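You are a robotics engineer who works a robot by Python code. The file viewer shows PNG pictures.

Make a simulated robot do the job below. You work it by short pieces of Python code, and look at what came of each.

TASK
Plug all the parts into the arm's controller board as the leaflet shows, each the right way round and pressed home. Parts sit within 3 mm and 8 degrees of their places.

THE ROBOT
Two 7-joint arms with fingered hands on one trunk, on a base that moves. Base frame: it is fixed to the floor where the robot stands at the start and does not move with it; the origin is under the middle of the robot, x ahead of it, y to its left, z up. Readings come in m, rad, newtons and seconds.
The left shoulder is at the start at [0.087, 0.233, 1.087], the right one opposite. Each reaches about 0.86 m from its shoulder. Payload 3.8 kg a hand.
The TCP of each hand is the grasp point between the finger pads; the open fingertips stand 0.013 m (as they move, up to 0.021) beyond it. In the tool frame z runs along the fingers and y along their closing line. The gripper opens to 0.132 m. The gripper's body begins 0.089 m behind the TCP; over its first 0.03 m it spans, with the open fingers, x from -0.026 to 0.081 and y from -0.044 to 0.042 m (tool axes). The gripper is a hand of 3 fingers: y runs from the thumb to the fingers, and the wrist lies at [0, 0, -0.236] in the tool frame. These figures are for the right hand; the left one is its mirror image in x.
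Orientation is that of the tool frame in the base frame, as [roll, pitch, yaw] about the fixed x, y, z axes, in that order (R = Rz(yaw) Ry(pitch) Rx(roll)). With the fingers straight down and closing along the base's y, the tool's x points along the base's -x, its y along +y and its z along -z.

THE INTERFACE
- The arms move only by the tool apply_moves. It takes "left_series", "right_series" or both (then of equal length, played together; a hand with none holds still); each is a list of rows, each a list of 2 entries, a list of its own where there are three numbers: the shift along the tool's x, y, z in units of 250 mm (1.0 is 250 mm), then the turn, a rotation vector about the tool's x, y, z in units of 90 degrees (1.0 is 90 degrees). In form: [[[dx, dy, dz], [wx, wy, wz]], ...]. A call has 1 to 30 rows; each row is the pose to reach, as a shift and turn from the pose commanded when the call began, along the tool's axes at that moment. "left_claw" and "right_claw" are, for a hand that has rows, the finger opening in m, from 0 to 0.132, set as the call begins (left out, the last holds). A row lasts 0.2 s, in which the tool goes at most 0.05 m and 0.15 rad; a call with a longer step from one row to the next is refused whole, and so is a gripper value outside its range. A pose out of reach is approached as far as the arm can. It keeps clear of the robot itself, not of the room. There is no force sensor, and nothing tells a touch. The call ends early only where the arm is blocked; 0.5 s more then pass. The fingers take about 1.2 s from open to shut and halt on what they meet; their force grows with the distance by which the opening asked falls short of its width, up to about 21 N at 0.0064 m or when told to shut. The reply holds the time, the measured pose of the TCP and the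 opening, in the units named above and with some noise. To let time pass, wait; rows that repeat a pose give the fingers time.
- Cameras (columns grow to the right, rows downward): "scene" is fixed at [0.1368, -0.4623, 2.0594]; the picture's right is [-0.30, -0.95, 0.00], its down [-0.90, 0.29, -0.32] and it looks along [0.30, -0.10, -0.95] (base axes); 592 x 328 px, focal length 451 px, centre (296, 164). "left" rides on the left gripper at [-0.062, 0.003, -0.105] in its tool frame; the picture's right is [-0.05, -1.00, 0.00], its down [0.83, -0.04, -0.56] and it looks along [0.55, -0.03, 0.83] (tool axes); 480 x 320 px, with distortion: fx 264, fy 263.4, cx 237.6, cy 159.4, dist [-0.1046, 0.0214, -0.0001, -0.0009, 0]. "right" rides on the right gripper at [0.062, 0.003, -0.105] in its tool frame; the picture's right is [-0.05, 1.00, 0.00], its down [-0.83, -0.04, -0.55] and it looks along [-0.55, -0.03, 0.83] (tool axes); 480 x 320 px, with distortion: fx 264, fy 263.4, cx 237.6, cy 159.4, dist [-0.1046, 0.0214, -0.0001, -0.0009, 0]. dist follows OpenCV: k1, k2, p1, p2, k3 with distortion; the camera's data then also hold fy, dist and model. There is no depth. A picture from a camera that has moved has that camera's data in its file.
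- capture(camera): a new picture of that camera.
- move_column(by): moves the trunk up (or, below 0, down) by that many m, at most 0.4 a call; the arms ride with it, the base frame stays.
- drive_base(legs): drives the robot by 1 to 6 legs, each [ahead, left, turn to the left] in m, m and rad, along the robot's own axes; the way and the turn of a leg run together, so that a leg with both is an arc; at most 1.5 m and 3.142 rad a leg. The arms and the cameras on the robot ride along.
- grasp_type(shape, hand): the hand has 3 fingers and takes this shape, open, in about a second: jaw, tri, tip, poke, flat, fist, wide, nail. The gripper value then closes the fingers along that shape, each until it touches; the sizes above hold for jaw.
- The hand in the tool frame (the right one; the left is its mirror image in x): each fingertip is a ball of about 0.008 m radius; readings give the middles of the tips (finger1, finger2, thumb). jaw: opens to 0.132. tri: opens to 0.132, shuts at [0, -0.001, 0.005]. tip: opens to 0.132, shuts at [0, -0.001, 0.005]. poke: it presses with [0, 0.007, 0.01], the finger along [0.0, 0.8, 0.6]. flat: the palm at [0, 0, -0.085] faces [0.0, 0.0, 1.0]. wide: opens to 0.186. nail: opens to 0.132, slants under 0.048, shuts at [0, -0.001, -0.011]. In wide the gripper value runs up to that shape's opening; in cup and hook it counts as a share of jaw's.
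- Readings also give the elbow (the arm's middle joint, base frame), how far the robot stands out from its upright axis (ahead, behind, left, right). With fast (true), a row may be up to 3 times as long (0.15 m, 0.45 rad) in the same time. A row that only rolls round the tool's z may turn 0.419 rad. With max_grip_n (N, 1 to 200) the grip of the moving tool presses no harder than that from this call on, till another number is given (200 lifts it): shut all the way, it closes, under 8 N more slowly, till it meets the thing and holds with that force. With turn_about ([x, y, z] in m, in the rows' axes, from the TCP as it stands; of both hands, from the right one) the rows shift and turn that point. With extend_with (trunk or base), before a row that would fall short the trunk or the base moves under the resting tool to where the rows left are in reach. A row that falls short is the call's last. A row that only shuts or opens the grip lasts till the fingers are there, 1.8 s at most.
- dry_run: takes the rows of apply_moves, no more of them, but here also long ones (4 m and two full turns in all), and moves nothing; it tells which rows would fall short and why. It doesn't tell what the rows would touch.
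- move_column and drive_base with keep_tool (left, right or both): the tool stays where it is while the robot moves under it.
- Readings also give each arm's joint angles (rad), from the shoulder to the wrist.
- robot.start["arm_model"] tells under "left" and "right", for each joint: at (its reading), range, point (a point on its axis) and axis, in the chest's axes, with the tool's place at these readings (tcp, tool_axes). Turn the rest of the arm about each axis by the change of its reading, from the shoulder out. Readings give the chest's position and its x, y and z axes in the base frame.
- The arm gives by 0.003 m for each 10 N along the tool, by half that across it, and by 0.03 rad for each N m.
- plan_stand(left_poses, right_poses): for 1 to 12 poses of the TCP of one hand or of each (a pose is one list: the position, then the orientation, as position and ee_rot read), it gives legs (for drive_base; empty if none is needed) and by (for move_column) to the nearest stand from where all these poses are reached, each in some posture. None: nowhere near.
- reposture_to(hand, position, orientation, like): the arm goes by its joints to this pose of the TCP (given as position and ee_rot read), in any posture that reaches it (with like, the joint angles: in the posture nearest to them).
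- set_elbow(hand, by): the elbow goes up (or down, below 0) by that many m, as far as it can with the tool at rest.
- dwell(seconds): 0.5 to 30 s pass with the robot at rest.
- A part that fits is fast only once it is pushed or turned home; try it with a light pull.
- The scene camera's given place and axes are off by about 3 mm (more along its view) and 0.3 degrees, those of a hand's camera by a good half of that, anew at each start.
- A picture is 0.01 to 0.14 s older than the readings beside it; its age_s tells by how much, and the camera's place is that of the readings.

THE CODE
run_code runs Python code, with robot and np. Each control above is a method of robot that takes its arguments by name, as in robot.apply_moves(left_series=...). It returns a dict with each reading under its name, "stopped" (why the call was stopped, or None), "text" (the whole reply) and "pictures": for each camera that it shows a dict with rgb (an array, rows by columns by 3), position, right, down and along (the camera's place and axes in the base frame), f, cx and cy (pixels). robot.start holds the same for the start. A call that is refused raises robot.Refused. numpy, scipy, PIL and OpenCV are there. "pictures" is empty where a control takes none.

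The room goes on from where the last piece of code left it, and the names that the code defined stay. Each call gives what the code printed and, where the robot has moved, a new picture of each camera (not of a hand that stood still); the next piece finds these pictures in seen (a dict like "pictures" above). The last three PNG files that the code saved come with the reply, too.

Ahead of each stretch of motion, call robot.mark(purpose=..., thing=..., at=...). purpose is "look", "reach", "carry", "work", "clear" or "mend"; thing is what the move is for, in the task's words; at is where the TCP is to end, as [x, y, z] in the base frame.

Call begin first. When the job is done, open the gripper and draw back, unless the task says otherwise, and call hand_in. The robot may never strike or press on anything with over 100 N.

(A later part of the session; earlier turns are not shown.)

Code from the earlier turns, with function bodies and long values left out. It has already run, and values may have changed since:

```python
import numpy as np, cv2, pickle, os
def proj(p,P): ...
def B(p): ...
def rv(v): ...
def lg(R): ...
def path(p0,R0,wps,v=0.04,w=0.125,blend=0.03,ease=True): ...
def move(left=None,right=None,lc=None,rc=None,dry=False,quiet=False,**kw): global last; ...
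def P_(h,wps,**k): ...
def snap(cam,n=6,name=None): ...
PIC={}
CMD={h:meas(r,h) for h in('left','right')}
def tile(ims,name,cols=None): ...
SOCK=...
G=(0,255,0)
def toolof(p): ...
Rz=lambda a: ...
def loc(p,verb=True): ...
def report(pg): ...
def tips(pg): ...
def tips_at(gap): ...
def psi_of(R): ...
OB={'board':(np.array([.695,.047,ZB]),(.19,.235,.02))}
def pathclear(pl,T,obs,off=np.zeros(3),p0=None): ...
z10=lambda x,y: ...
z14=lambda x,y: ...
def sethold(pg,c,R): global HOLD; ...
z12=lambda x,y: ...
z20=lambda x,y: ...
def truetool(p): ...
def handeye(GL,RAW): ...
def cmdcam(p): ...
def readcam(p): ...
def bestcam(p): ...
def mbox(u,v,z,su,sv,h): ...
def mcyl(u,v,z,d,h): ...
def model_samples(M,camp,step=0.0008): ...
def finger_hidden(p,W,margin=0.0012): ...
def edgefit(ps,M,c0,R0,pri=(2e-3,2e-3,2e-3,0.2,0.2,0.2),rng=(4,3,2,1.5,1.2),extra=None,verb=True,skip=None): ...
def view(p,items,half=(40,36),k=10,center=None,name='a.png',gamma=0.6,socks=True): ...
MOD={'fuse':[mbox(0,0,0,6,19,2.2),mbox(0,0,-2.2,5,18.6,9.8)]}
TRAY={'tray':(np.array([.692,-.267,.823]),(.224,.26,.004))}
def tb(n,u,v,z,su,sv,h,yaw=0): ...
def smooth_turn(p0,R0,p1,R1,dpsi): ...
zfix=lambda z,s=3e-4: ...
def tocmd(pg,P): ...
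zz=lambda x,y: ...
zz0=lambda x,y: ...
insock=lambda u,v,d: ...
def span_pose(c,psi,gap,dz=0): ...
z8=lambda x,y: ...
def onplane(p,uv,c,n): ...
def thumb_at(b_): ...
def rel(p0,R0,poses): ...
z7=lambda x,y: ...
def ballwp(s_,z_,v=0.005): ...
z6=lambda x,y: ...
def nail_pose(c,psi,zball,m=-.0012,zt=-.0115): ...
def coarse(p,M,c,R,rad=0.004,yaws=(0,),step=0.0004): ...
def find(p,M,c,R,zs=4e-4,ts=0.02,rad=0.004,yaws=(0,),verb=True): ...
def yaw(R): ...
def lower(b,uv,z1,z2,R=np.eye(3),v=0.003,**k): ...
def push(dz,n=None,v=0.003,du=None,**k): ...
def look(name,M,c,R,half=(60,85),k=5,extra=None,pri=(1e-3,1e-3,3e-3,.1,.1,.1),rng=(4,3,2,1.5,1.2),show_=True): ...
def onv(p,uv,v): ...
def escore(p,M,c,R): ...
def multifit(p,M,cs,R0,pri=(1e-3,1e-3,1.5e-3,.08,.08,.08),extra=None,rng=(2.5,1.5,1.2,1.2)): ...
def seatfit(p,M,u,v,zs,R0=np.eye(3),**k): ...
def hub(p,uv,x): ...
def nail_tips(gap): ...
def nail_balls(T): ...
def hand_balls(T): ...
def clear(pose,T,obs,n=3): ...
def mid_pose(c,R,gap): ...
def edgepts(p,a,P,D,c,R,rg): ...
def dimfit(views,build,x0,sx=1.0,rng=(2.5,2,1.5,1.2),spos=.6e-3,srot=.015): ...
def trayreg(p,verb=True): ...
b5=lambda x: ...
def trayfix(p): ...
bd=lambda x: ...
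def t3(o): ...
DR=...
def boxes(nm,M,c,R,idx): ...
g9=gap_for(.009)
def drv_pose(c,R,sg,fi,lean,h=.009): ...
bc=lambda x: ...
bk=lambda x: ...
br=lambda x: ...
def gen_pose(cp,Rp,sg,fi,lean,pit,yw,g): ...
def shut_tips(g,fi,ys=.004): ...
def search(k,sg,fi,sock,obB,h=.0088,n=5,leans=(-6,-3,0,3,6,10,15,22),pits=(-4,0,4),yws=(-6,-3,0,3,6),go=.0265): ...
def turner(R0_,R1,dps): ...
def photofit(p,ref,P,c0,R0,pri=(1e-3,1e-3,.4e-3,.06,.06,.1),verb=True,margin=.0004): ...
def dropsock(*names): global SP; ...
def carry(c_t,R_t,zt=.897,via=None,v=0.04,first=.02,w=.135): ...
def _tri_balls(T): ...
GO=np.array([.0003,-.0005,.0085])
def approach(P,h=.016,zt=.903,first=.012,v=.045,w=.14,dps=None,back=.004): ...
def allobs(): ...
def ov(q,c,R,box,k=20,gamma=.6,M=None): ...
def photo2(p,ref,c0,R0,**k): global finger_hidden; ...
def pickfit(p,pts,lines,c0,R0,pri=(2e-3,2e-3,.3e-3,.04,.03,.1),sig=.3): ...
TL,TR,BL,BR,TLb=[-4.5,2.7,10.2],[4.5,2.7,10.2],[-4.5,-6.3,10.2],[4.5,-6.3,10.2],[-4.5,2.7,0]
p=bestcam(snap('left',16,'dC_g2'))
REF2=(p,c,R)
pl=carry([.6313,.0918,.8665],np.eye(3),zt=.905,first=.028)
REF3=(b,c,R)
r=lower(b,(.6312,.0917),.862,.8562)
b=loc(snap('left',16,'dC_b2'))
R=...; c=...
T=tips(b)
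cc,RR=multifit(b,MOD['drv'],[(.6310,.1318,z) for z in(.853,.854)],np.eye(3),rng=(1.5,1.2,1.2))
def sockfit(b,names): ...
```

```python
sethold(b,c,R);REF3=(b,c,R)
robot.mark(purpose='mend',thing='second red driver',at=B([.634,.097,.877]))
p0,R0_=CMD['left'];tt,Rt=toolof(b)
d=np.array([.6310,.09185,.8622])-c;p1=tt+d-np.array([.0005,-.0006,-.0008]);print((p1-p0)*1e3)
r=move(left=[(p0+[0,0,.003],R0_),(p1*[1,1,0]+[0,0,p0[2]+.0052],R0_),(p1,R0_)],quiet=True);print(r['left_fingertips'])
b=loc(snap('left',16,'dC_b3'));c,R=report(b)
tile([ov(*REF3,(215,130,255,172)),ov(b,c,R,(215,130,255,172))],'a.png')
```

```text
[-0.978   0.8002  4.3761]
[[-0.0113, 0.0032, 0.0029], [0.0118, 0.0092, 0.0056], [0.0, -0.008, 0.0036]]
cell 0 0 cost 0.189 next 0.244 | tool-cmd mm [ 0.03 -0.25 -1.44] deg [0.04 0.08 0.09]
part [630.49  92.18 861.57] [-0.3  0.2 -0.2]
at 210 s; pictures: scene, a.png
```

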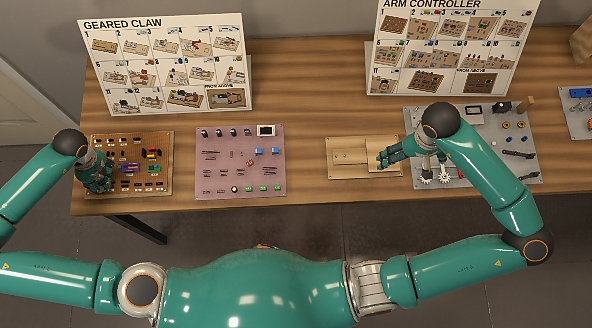

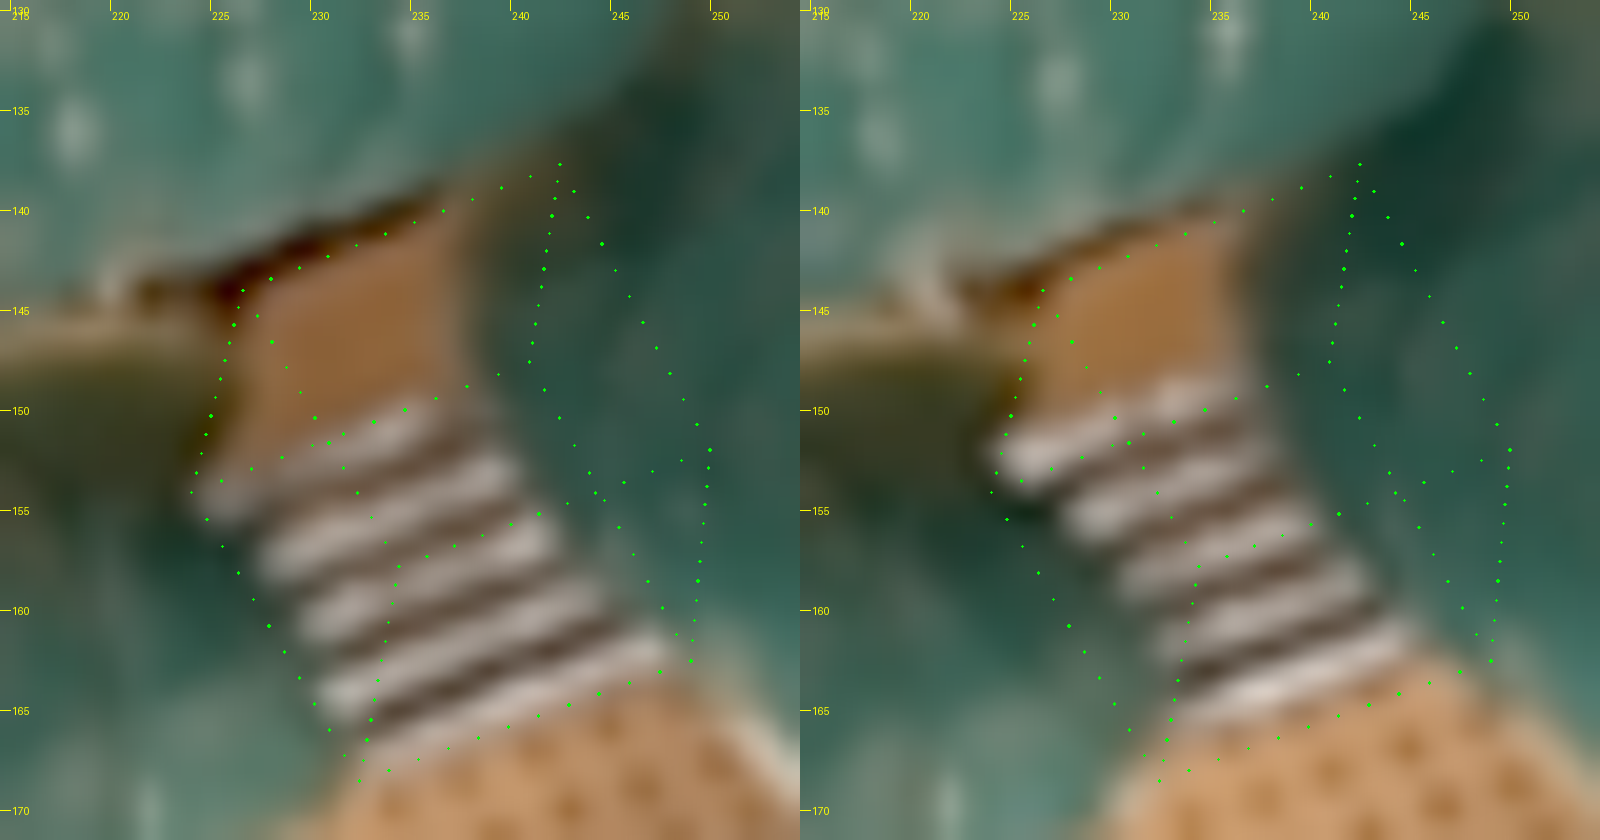

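```python
robot.mark(purpose='work',thing='second red driver',at=B([.634,.097,.868]))
z0=toolof(b)[0][2];p0,R0_=CMD['left']
r=move(left=P_('left',[(p0+[0,0,-.007],None)],v=0.002),quiet=True);print(r['left_fingertips'])
b=loc(snap('left',16,'dC_b4'));print('tool went',(toolof(b)[0][2]-z0)*1e3);c,R=report(b)
tile([ov(*REF3,(215,130,255,172)),ov(b,c,R,(215,130,255,172))],'a.png')
```

```text
[[-0.0113, 0.0032, 0.0029], [0.0118, 0.0092, 0.0056], [0.0, -0.008, 0.0036]]
cell 0 0 cost 0.187 next 0.242 | tool-cmd mm [ 0.06 -0.64  2.71] deg [ 0.03 -0.07  0.04]
tool went -2.854291912997242
part [630.56  91.8  858.71] [-0.3  0.  -0.2]
at 211 s; pictures: scene, a.png
```

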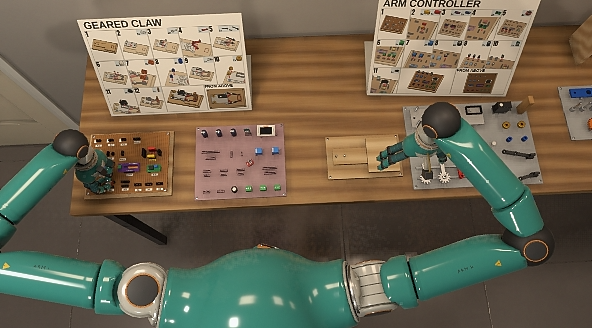

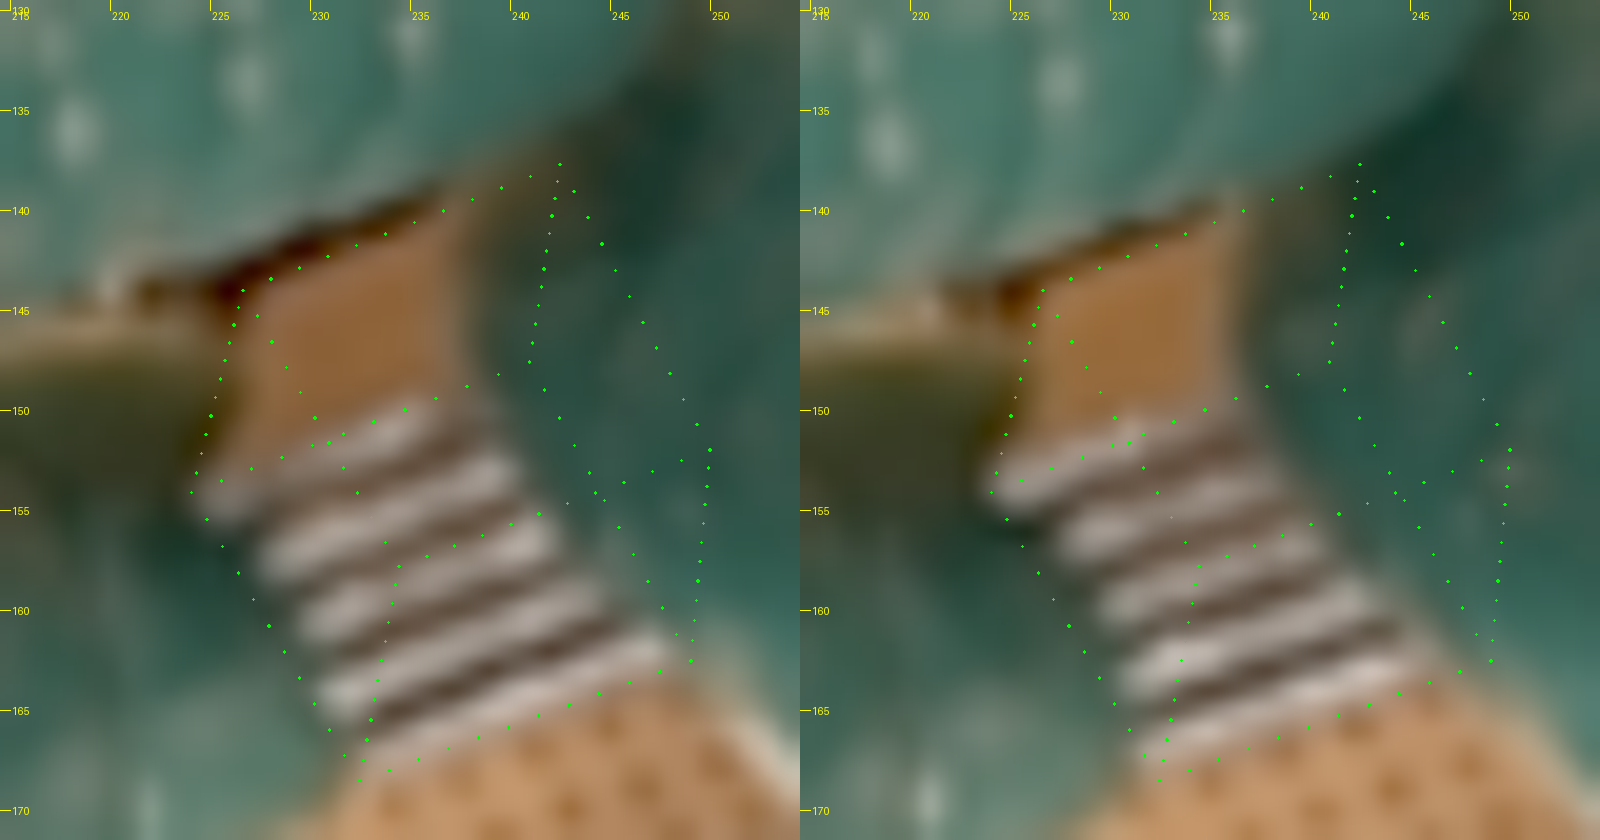

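```python
z0=toolof(b)[0][2];p0,R0_=CMD['left']
r=move(left=P_('left',[(p0+[0,0,-.0105],None)],v=0.0025),quiet=True);print(r['left_fingertips'])
b=loc(snap('left',16,'dC_b5'));print('tool went',(toolof(b)[0][2]-z0)*1e3);c,R=report(b);tips(b)
tile([ov(*REF3,(215,130,255,172)),ov(b,c,R,(215,130,255,172))],'a.png')
```

```text
[[-0.0113, 0.0032, 0.0029], [0.0123, 0.0104, 0.0048], [-0.0007, -0.0057, 0.0029]]
cell 0 0 cost 0.193 next 0.243 | tool-cmd mm [ 1.02 -1.43  7.16] deg [-0.   -0.23  0.07]
tool went -6.0438322731235505
part [631.55  90.99 852.66] [-0.3 -0.1 -0.2]
tips [[637.6, 106.7, 862.7], [619.6, 89.8, 860.8], [640.1, 93.1, 861.7]]
at 212 s; pictures: scene, left, a.png
```

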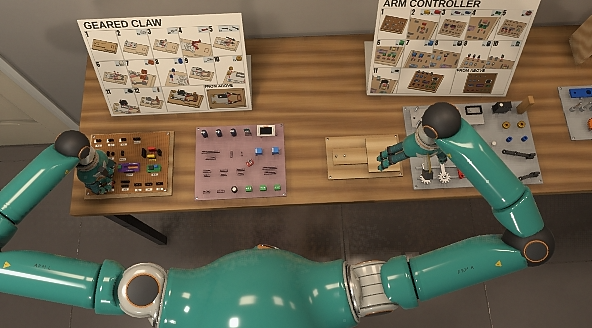

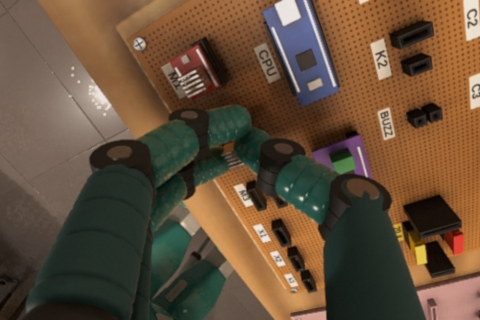

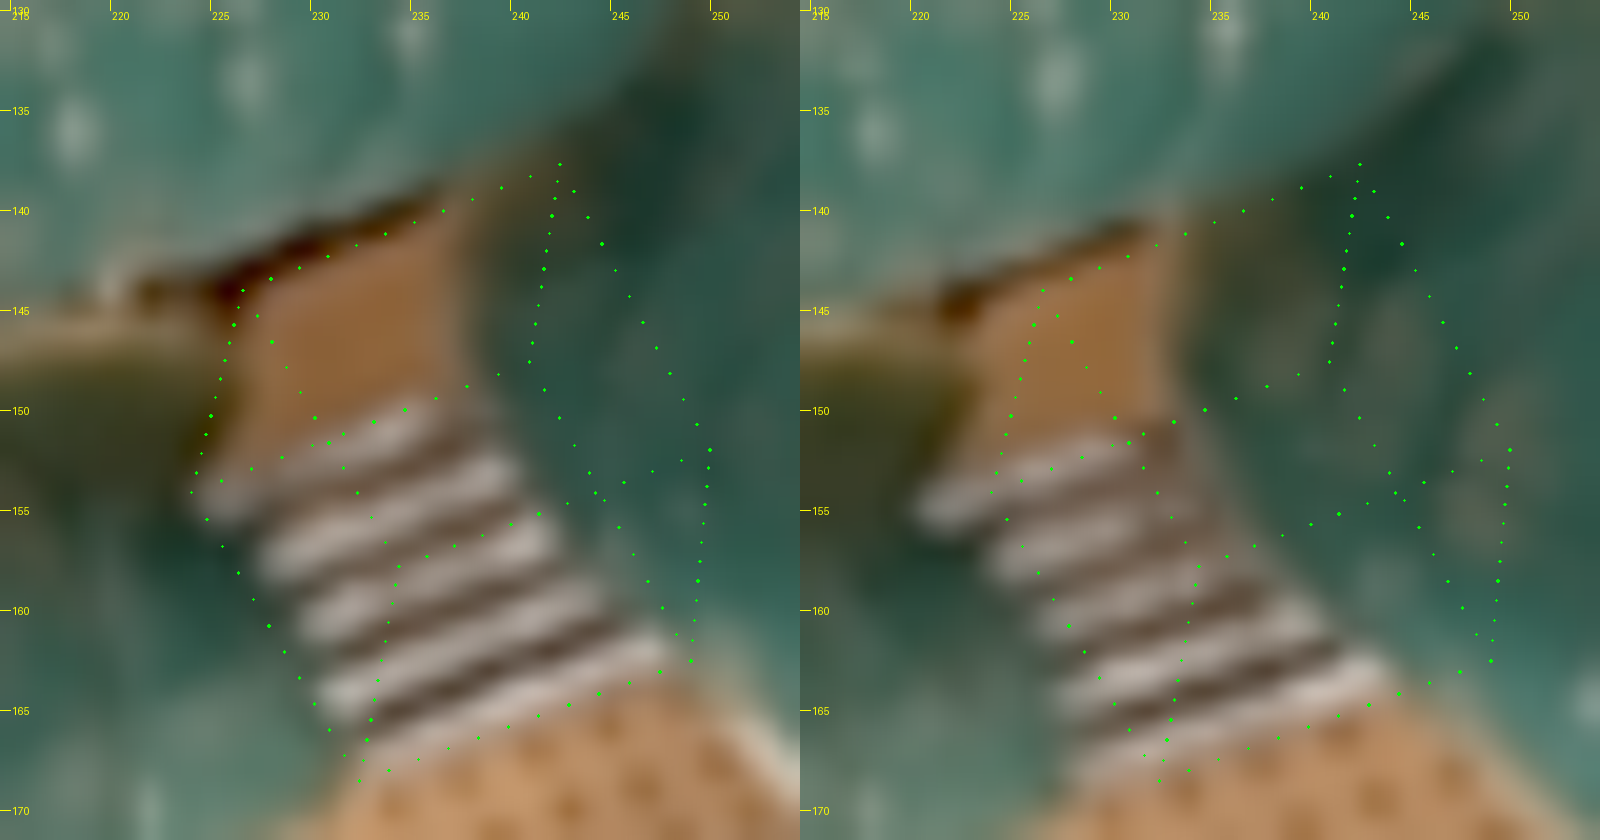

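```python
z0=toolof(b)[0][2];p0,R0_=CMD['left'];piv=p0+R0_@[.012,.010,.005];Q=rv([0,np.radians(2.5),0]);p1=piv+Q@(p0-piv)+[.0018,0,0]
r=move(left=P_('left',[(p1,Q@R0_)],v=0.002,w=.03),quiet=True);print(r['left_fingertips'])
b=loc(snap('left',16,'dC_b6'));print('tool went',(toolof(b)[0][2]-z0)*1e3);tips(b)
c,R=np.array([.6309,.0918,.8534]),np.eye(3)
tile([ov(loc(PIC['dC_b5'],False),c,R,(215,130,255,172)),ov(b,c,R,(215,130,255,172))],'a.png')
```

```text
[[-0.0117, 0.0035, 0.0043], [0.0119, 0.0127, 0.0052], [-0.0001, -0.0054, 0.0025]]
cell 0 0 cost 0.188 next 0.237 | tool-cmd mm [ 0.62 -1.97  7.34] deg [-0.12 -0.4   0.11]
tool went -0.47455080246194825
tips [[638.9, 106.7, 860.8], [619.2, 90.7, 860.9], [641.0, 92.2, 861.5]]
at 213 s; pictures: scene, a.png
```

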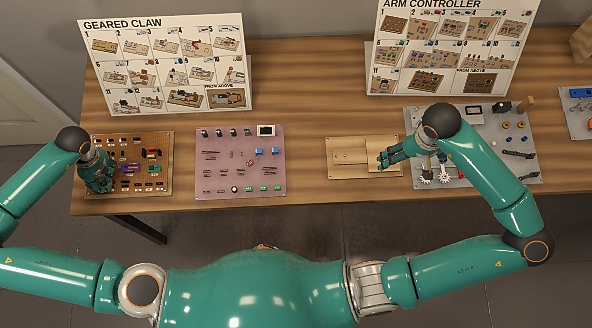

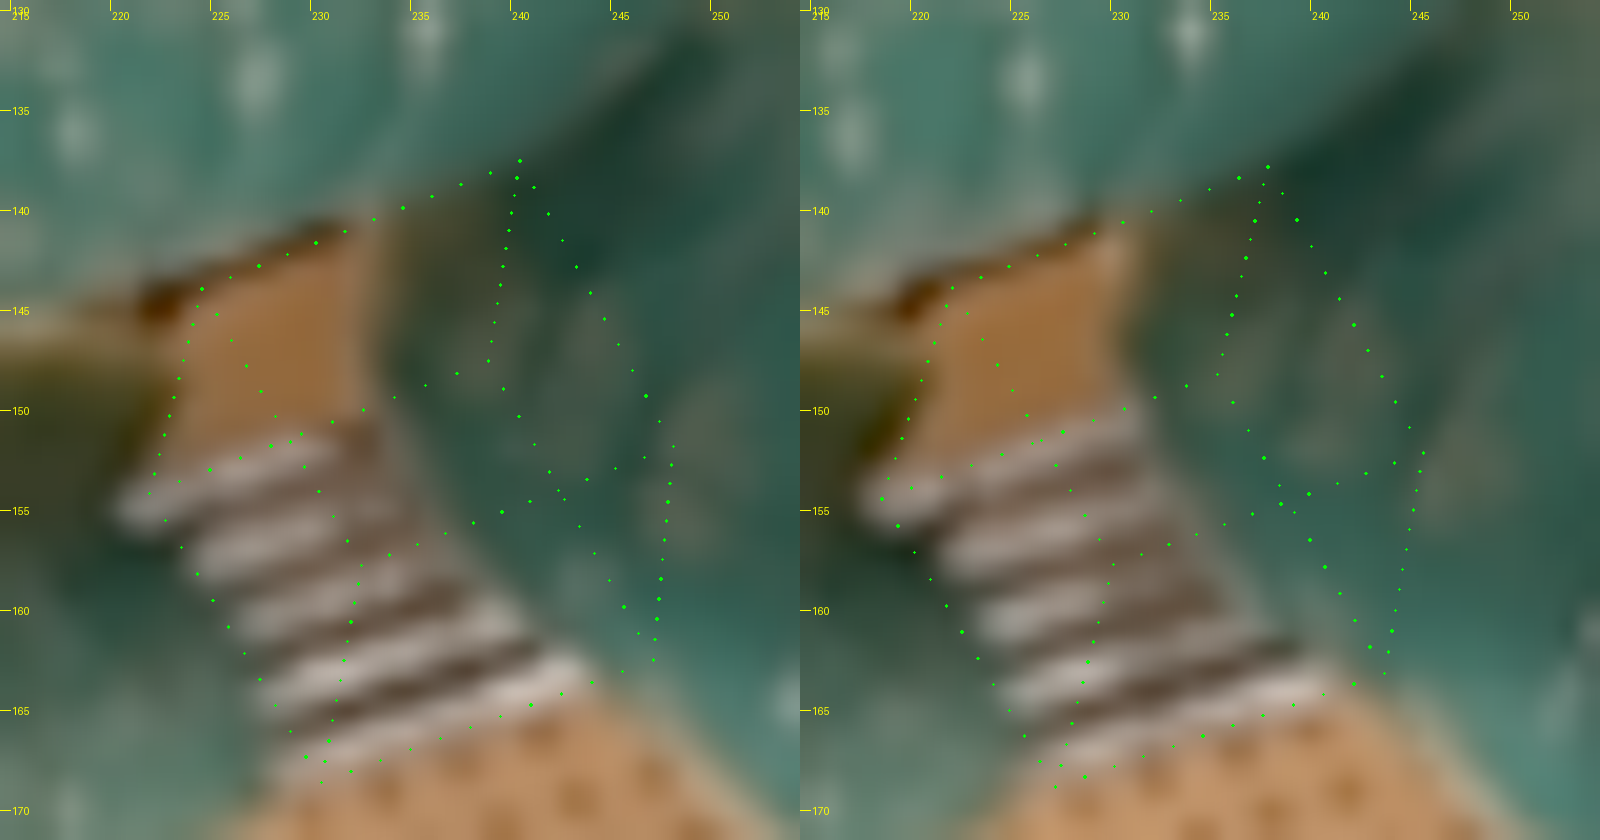

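```python
z0=toolof(b)[0][2];p0,R0_=CMD['left']
r=move(left=P_('left',[(p0+[0,0,.0115],None)],v=0.004),quiet=True);print(r['left_fingertips'])
b=loc(snap('left',12,'dC_b7'));print('tool went',(toolof(b)[0][2]-z0)*1e3);bp=b
p0,R0_=CMD['left'];robot.mark(purpose='clear',thing='second red driver',at=B(p0+[0,0,.012]))
r=move(left=[(p0-[0,0,.001],R0_)]+path(p0-[0,0,.001],R0_,[(p0+[0,-.001,.012],None)],v=0.008),lc=0.0105,max_grip_n=21,quiet=True)
b=loc(snap('left',16,'dC_out'))
c,R=multifit(b,MOD['drv'],[(.6309+(z-.8535)*.3,.0918+(z-.8535)*.5,z) for z in(.853,.8535,.854,.855)],np.eye(3),rng=(1.5,1.2,1.2),pri=(1e-3,1e-3,1e-3,.04,.04,.04))
tile([ov(bp,np.array([.6309,.0918,.8534]),np.eye(3),(215,125,255,172),k=16),view(b,[(MOD['drv'],c,R,G)],half=(30,32),k=12,gamma=.5,name=None)],'a.png')
```

```text
[[-0.0123, 0.0034, 0.0023], [0.0113, 0.0099, 0.0062], [0.0003, -0.0067, 0.0037]]
cell 0 0 cost 0.197 next 0.243 | tool-cmd mm [-0.5  -0.9  -2.74] deg [-0.11  0.02  0.08]
tool went 1.4157706105903944
cell 0 0 cost 0.239 next 0.291 | tool-cmd mm [ 0.46 -0.74 -1.12] deg [-0.1  -0.11  0.09]
best 0.935 [630.81  92.15 853.92] [-3.1 -1.6 -0.6] | others [(0.935, np.float64(853.1)), (0.935, np.float64(853.5)), (0.911, np.float64(855.5))]
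box (206, 96) k 12
at 216 s; pictures: scene, left, a.png
```

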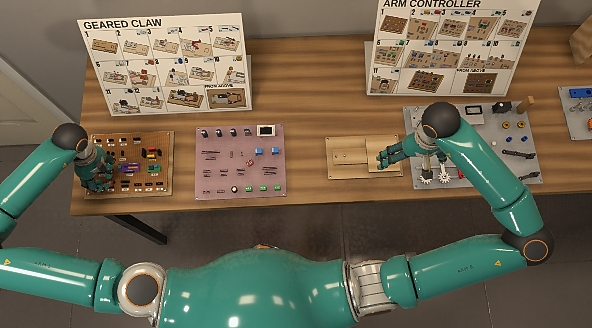

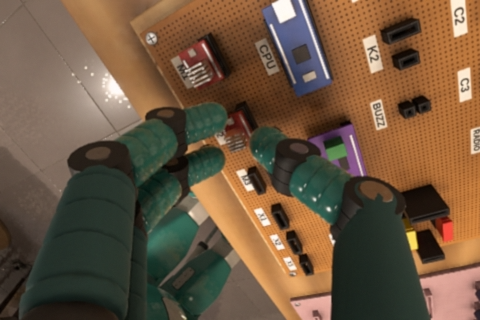

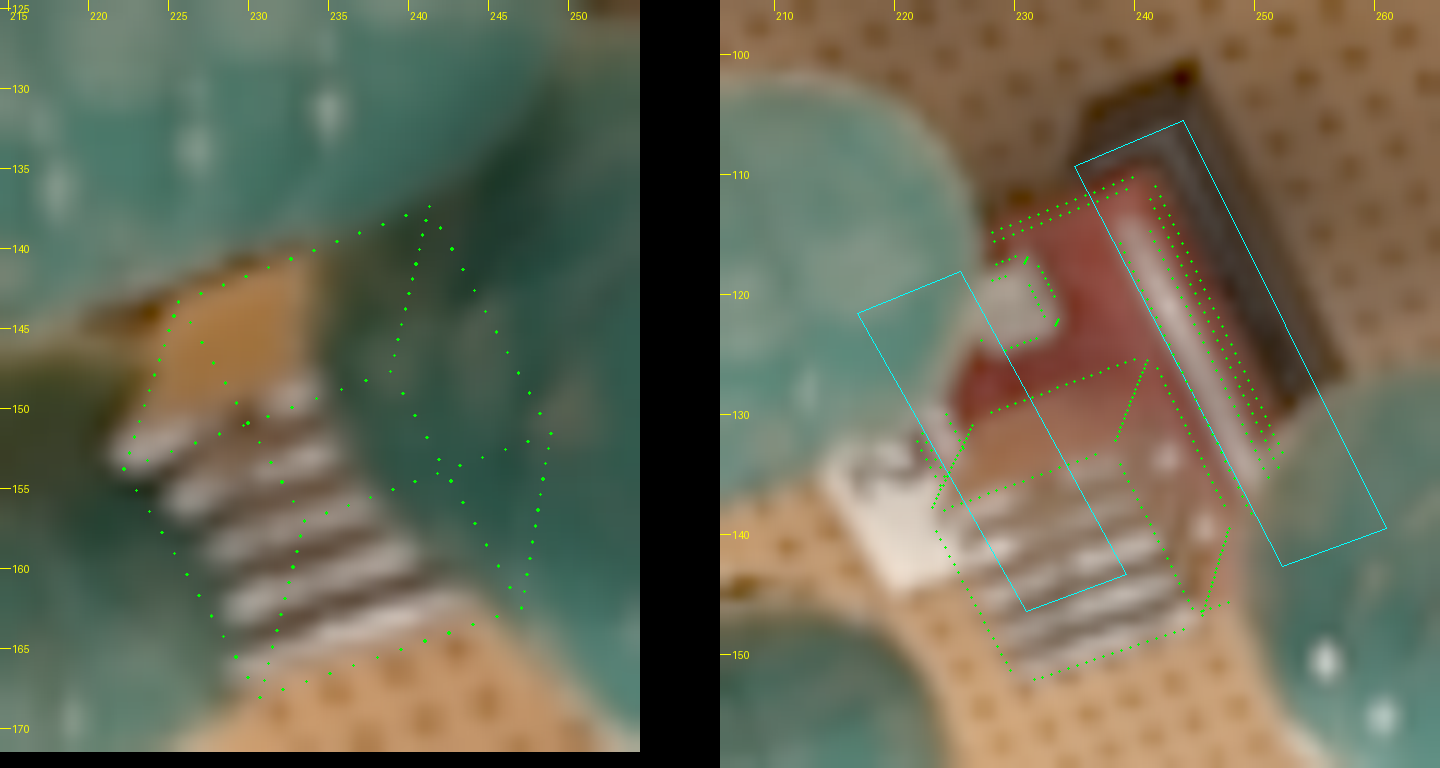

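```python
OB.update(boxes('m2',MOD['drv'],np.array([.631,.0918,.8536]),np.eye(3),(0,1)));dropsock('M2')
for k in('dC0','dC1'):TRAY.pop(k,None)
DR['dB']=(np.array([.6803,-.2964,.8338]),Rz(32));c_,R_=DR['dB'];oth={q:v for q,v in TRAY.items() if not q.startswith('dB')}
for lean in(0,8,15):
  for yw in(0,-3):
    GP=(-1,0,lean,.5,yw);P=gen_pose(c_+R_@GO,R_,*GP,g9);Pm=gen_pose(np.array([.631,.0519,.8536])+GO-[0,0,.001],np.eye(3),*GP,g9)
    print(lean,yw,psi_of(P[1]),clear(P,tips_at(.028),oth,2),clear(P,shut_tips(g9,0,.003),{k:v for k,v in TRAY.items() if k!='dB1'},3),clear(Pm,shut_tips(g9,0,.003),OB,3))
GP=(-1,0,8,.5,-2);P=gen_pose(c_+R_@GO,R_,*GP,g9);pl=approach(P);print(len(pl),pathclear(pl,tips_at(.028),allobs()));move(left=pl,dry=True)
```

```text
0 0 -114.0 [(4.4, 'K1', 'f2'), (7.5, 'tray', 'f2')] [(0.1, 'dB0', 'th'), (1.9, 'K1', 'f2'), (7.0, 'tray', 'f2')] [(0.0, 'M31', 'f1'), (1.6, 'M30', 'th'), (7.0, 'X10', 'f2')]
0 -3 -117.0 [(5.5, 'K1', 'f2'), (7.5, 'tray', 'f2')] [(0.1, 'dB0', 'th'), (2.0, 'K1', 'f2'), (7.0, 'tray', 'f2')] [(0.1, 'M31', 'f1'), (1.8, 'M30', 'th'), (6.4, 'X10', 'f2')]
8 0 -114.6 [(4.5, 'K1', 'f2'), (7.4, 'tray', 'th')] [(0.1, 'dB0', 'th'), (1.9, 'K1', 'f2'), (8.1, 'tray', 'th')] [(0.6, 'M31', 'f1'), (1.2, 'M30', 'th'), (8.4, 'board', 'th')]
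8 -3 -117.6 [(5.6, 'K1', 'f2'), (7.4, 'tray', 'th')] [(0.1, 'dB0', 'th'), (2.0, 'K1', 'f2'), (8.1, 'tray', 'th')] [(0.6, 'M31', 'f1'), (1.4, 'M30', 'th'), (8.1, 'X10', 'f2')]
15 0 -115.5 [(4.7, 'K1', 'f2'), (6.6, 'tray', 'th')] [(0.1, 'dB0', 'th'), (2.1, 'K1', 'f2'), (7.6, 'tray', 'th')] [(1.1, 'M30', 'th'), (1.2, 'M31', 'f1'), (7.9, 'board', 'th')]
15 -3 -118.5 [(5.8, 'K1', 'f2'), (6.6, 'tray', 'th')] [(0.1, 'dB0', 'th'), (2.3, 'K1', 'f2'), (7.6, 'tray', 'th')] [(1.3, 'M30', 'th'), (1.3, 'M31', 'f1'), (7.9, 'board', 'th')]
15 ((8.1, 'm21_b', 'f2'), (8.4, 'dB1', 'th'))
15 rows; every row is in reach
left fingertips at the last pose, as now bent (base frame): [[0.565, -0.471, 0.859], [0.583, -0.488, 0.86], [0.592, -0.459, 0.857]]
at 216 s; pictures: scene
```

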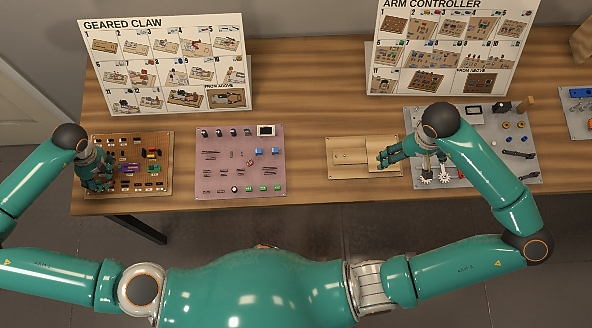

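```python
robot.mark(purpose='reach',thing='third red driver',at=B(P[0]))
r=move(left=pl,lc=0.0135-0.002*0);print(r['left_fingertips'])
p=bestcam(snap('left',12,'dB_h'))
c,R=find(p,MOD['drv'],c_,R_,zs=6e-4,ts=.005,rad=.003,yaws=(-2,0,2));T=tips(p);print(trayreg(p)[0]*1e3)
view(p,[(MOD['drv'],c,R,G)],half=(50,50),k=8,socks=False)
```

```text
t 219.1 stopped None chest [0.1873, -0.3909, 1.0722]
left T [ 0.6865 -0.2981  0.863 ] err mm [ 0.9  1.5 -0.1] rot err deg [-0.06  0.05 -0.12] open 0.0116 q [2.391, 0.929, -1.838, 1.97, -1.25, 0.997, 2.503]
[[-0.0119, 0.0145, 0.0048], [0.0119, 0.0142, 0.0055], [-0.0001, -0.0158, 0.004]]
fit [ 681.56 -296.24  833.88] rpy [-0.1  0.  32. ] | n 308 med 0.35 sd [0.18 0.14 0.43] [0.3 0.3 0.5]
tips [[670.0, -308.0, 857.6], [691.5, -318.2, 858.7], [694.1, -286.2, 855.2]]
fit [ 664.23 -207.17  832.37] rpy [-0.1  0.  -0.2] | n 524 med 0.30 sd [0.06 0.05 0.2 ] [0.2 0.1 0.1]
[ 0.226  -0.1685  1.3664]
box (196, 55) k 8
at 219 s; pictures: scene, left, a.png
```

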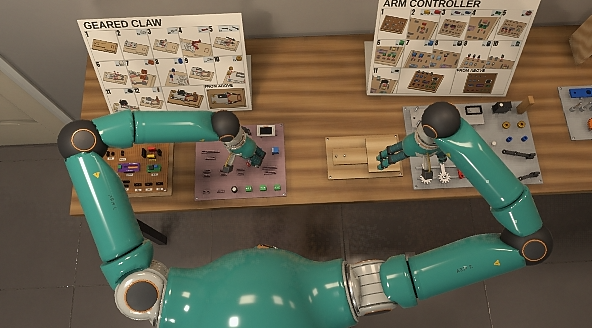

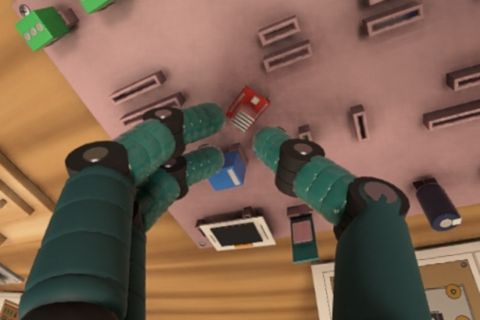

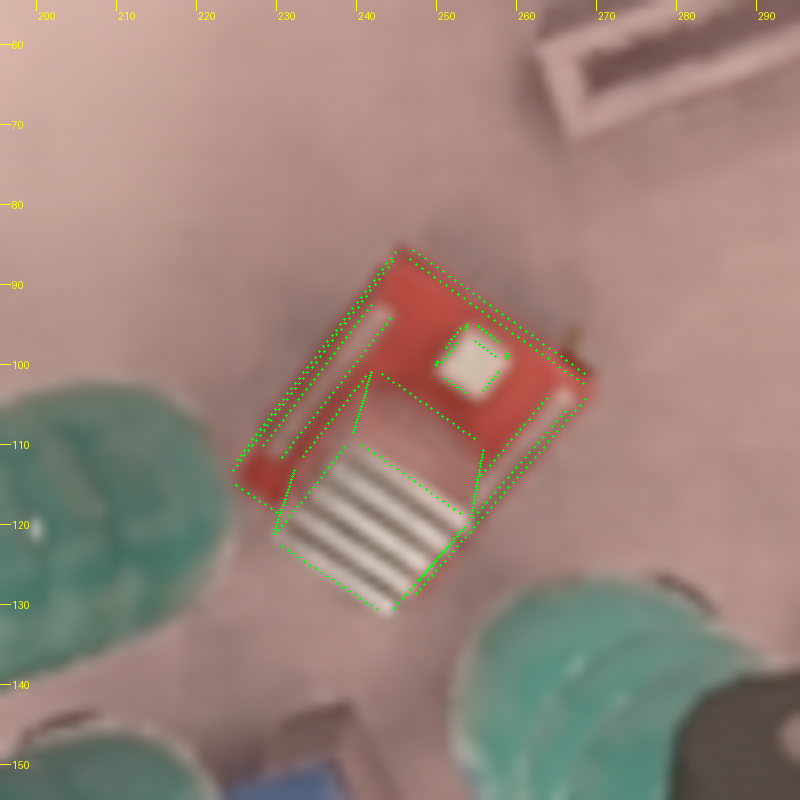

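```python
p=trayfix(p);c,R=find(p,MOD['drv'],c_,R_,zs=4e-4,ts=.005,rad=.002);cD,RD=c.copy(),Rz(32)
P=gen_pose(cD+RD@GO,RD,*GP,g9);tg=tocmd(p,P);print((tg[0]-CMD['left'][0])*1e3)
r=move(left=P_('left',[(tg[0]+[0,0,.009],tg[1]),tg],v=0.005),quiet=True);print(r['left_fingertips'])
p=trayfix(bestcam(snap('left',16,'dB_h2')))
c,R=find(p,MOD['drv'],cD,RD,zs=4e-4,ts=.005,rad=.002);T=tips(p);print('rel',np.round((T-c)@R*1e3-[0,-1.8,0],1).tolist());REF=(p,c,R)
view(p,[(MOD['drv'],c,R,G)],half=(50,50),k=8,socks=False)
```

```text
fit [ 681.   -295.43  833.83] rpy [-0.  -0.  31.8] | n 303 med 0.39 sd [0.16 0.12 0.34] [0.3 0.3 0.5]
[ -0.8603   0.7291 -12.6633]
[[-0.0119, 0.0145, 0.0048], [0.0119, 0.0142, 0.0055], [-0.0001, -0.0158, 0.004]]
fit [ 681.16 -295.6   833.59] rpy [-0.1  0.  31.6] | n 274 med 0.35 sd [0.17 0.13 0.32] [0.3 0.3 0.5]
tips [[669.9, -307.7, 843.5], [691.4, -317.9, 844.6], [693.9, -285.8, 841.1]]
rel [[-15.9, -2.6, 9.9], [-2.9, -22.6, 11.0], [16.0, 3.5, 7.5]]
box (194, 67) k 8
at 220 s; pictures: scene, left, a.png
```

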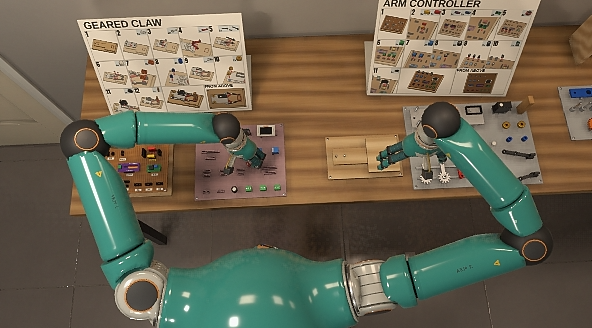

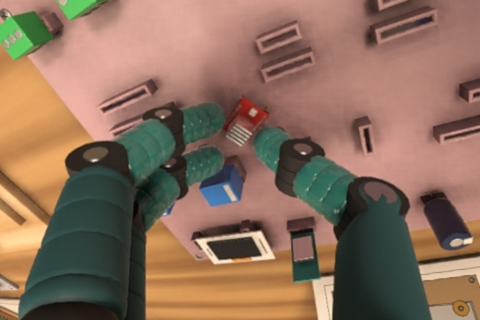

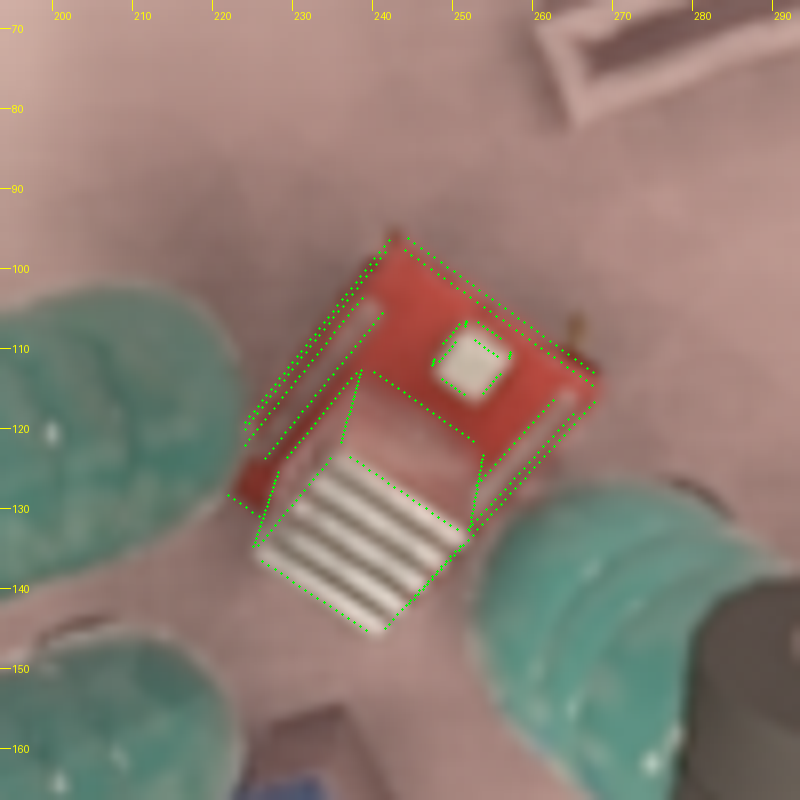

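```python
p0,R0_=CMD['left'];tg=(p0+R@[.0004,.0007,0],R0_)
r=move(left=[tg]*5,lc=0.0,max_grip_n=7,quiet=True);print(r['left_fingertips'])
p=trayfix(bestcam(snap('left',16,'dB_g')))
c,R=find(p,MOD['drv'],c,R,zs=5e-4,ts=.05,rad=.0016,yaws=(-3,0,3));T=tips(p);print('rel',np.round((T-c)@R*1e3-[0,-1.8,0],1).tolist())
view(p,[(MOD['drv'],c,R,G)],half=(40,40),k=10,socks=False)
```

```text
[[-0.0114, 0.0098, 0.0059], [0.0117, 0.0028, 0.0022], [-0.0003, -0.008, 0.0039]]
fit [ 680.78 -297.55  833.54] rpy [-1.3 -1.1 30.4] | n 115 med 0.23 sd [0.25 0.17 0.42] [1.4 1.7 1.4]
tips [[671.7, -302.8, 841.8], [695.5, -306.1, 846.2], [689.5, -291.6, 842.2]]
rel [[-10.4, 1.6, 8.4], [8.6, -13.3, 12.2], [10.7, 2.3, 8.4]]
box (199, 79) k 10
at 222 s; pictures: scene, left, a.png
```

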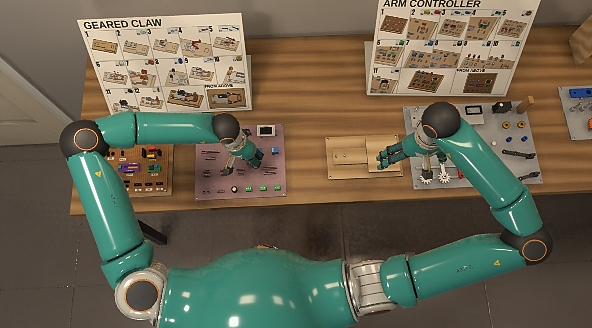

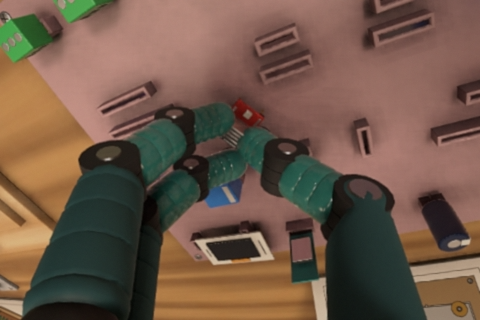

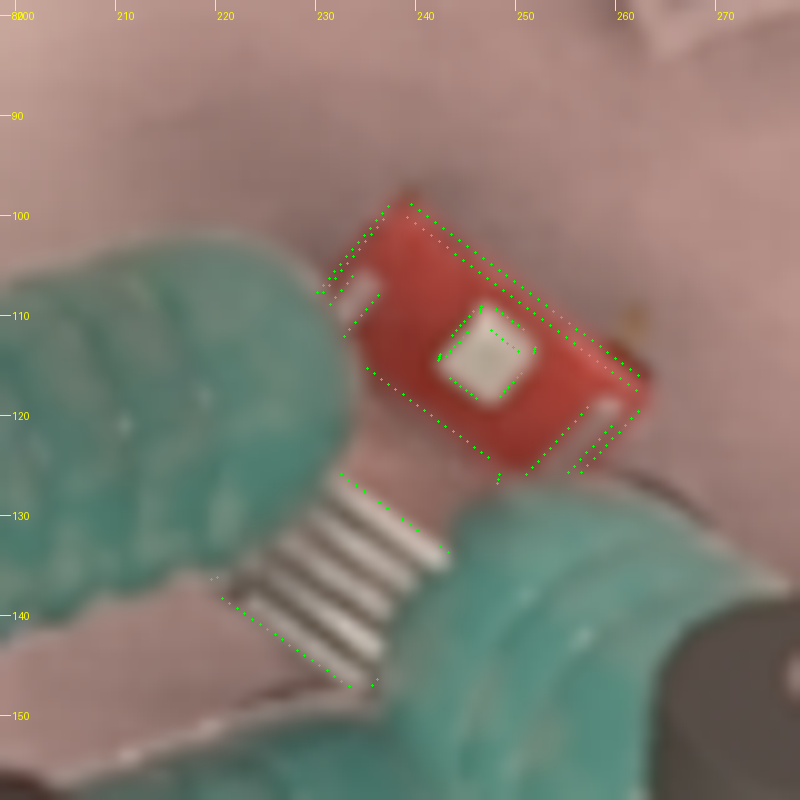

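```python
sethold(p,c,R);REF2=(p,c,R)
PIN=np.array([6.35,8.2,-10.8])/1e3;print('pin px',proj(p,c+R@PIN))
robot.mark(purpose='carry',thing='third red driver',at=B([.6355,.050,.868]))
OFF=np.array([.0003,-.0005,-.0009])
pl=carry([.6310,.0519,.8655],np.eye(3),zt=.903,first=.024)
print(pathclear(pl,np.array(r['left_fingertips']),{k:v for k,v in allobs().items() if not k.startswith('dB')}))
r=move(left=pl);print(r['left_fingertips'])
b=loc(snap('left',16,'dB_b'));c,R=report(b)
c,R=find(b,MOD['drv'],c,R,zs=5e-4,ts=.05,rad=.0012);sockfit(b,['M3'])
view(b,[(MOD['drv'],c,R,G)],half=(40,40),k=10);print('pin px',proj(b,c+R@PIN))
```

```text
pin px [260.249  110.1645]
((5.1, 'K1', 'f2'), (13.8, 'M30_b', 'th'))
t 224.5 stopped None chest [0.1858, -0.391, 1.0756]
left T [0.636  0.0511 0.8789] err mm [ 0.7  2.3 -0.9] rot err deg [-0.09 -0.32  0.23] open 0.0 q [2.183, 1.888, -1.803, 2.059, -1.229, 1.375, 1.133]
[[-0.0114, 0.0098, 0.0059], [0.0117, 0.0028, 0.0022], [-0.0003, -0.008, 0.0039]]
cell 0 0 cost 0.223 next 0.261 | tool-cmd mm [ 0.28 -0.21 -1.67] deg [-0.17 -0.29  0.21]
part [631.03  52.14 864.69] [-0.2 -0.3  0.2]
fit [631.12  52.44 864.96] rpy [ 0.1 -1.1 -0.2] | n 112 med 0.19 sd [0.22 0.21 0.42] [0.9 2.2 1.4]
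['M3'] [-0.45 -0.1   0.  ]
box (199, 79) k 10
pin px [261.0034 110.424 ]
at 225 s; pictures: scene, left, a.png
```

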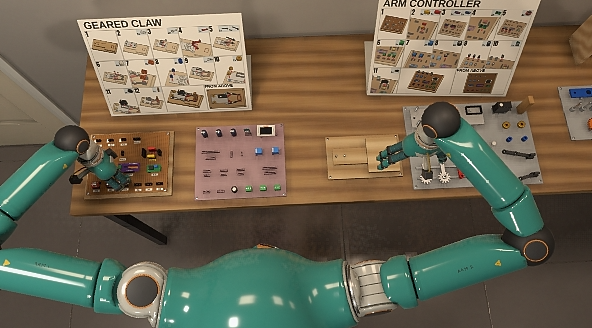

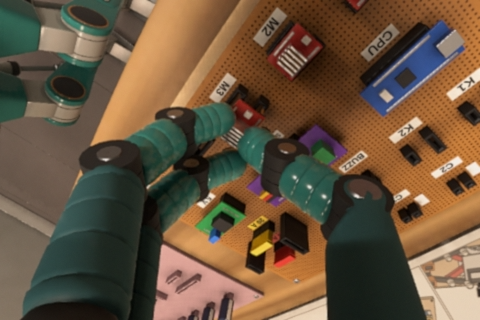

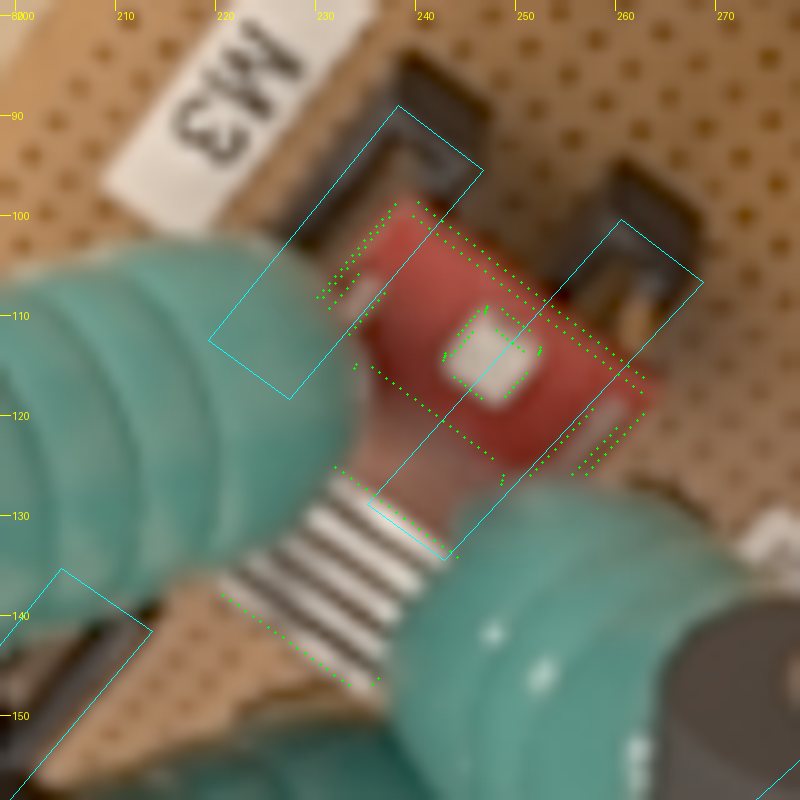

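```python
sethold(b,c,rv(lg(R)*.6));robot.mark(purpose='work',thing='third red driver',at=B([.635,.049,.868]))
r=lower(b,(.6308,.0518),.8625,.855,v=.0025);print(r['left_fingertips'])
b=loc(snap('left',16,'dB_b2'));c,R=report(b)
c,R=multifit(b,MOD['drv'],[c+[0,0,z] for z in(0,.0008,.0016)],R,rng=(1.5,1.2,1.2));tips(b)
view(b,[(MOD['drv'],c,R,G)],half=(40,40),k=10)
```

```text
t 225.8 stopped None chest [0.1854, -0.3913, 1.0757]
left T [0.6351 0.049  0.8722] err mm [-0.   0.8  2.4] rot err deg [ 0.01 -0.1   0.13] open 0.0004 q [2.166, 1.873, -1.808, 2.053, -1.23, 1.363, 1.133]
[[-0.0114, 0.0098, 0.0059], [0.0117, 0.0028, 0.0022], [0.0001, -0.0078, 0.0026]]
cell 0 0 cost 0.207 next 0.234 | tool-cmd mm [ 0.39 -0.99  1.5 ] deg [-0.02 -0.15  0.03]
part [630.9   51.07 858.19] [ 0.1  0.1 -0.2]
best 0.969 [631.01  51.06 859.15] [ 4.9  0.8 -0. ] | others [(0.957, np.float64(859.1)), (0.952, np.float64(859.3))]
tips [[620.5, 50.6, 866.4], [639.6, 35.7, 870.1], [641.8, 51.1, 867.6]]
box (199, 80) k 10
at 226 s; pictures: scene, left, a.png
```

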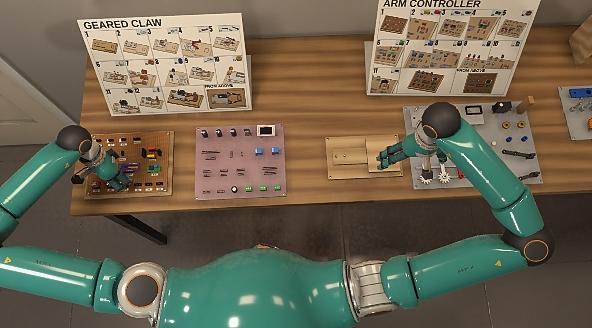

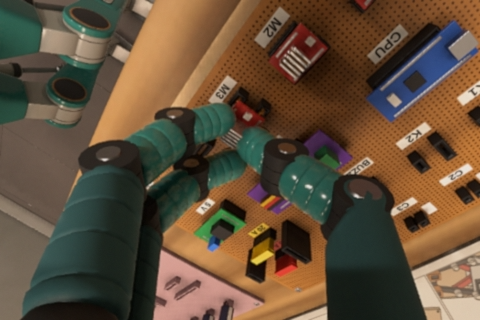

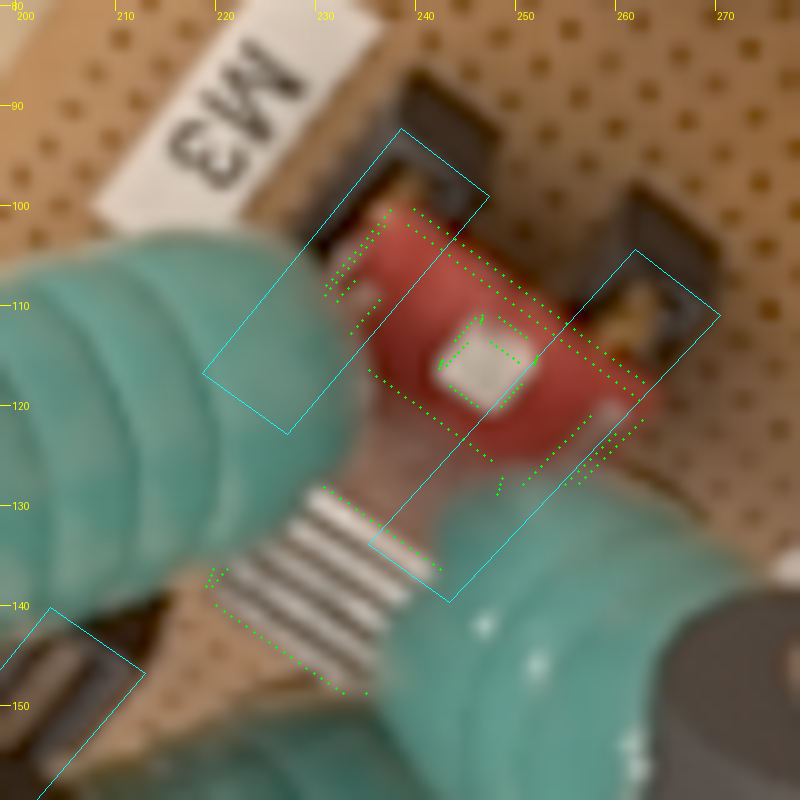

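```python
z0=toolof(b)[0][2];p0,R0_=CMD['left']
r=move(left=P_('left',[(p0+[0,.0017,-.0015],None),(p0+[0,.002,-.0065],None)],v=0.0022),quiet=True);print(r['left_fingertips'])
b=loc(snap('left',16,'dB_b3'));dz=toolof(b)[0][2]-z0;print('tool went',dz*1e3)
c,R=multifit(b,MOD['drv'],[[.631,.0518,c[2]+dz+z] for z in(-.0008,0,.0008)],rv([.02,0,0]),rng=(2,1.5,1.2,1.2));tips(b)
view(b,[(MOD['drv'],c,R,G)],half=(40,40),k=10)
```

```text
[[-0.0128, 0.011, 0.0056], [0.0117, 0.0028, 0.0022], [-0.0003, -0.0056, 0.0023]]
cell 0 0 cost 0.195 next 0.227 | tool-cmd mm [ 2.02 -3.05  5.05] deg [-0.13 -0.39 -0.06]
tool went -2.948284795907141
best 0.540 [630.81  51.76 854.34] [ 2.5  0.8 -0.3] | others [(0.488, np.float64(857.2)), (0.481, np.float64(855.7))]
tips [[620.4, 51.1, 863.8], [641.2, 35.6, 867.1], [641.4, 50.2, 865.3]]
box (197, 75) k 10
at 227 s; pictures: scene, left, a.png
```

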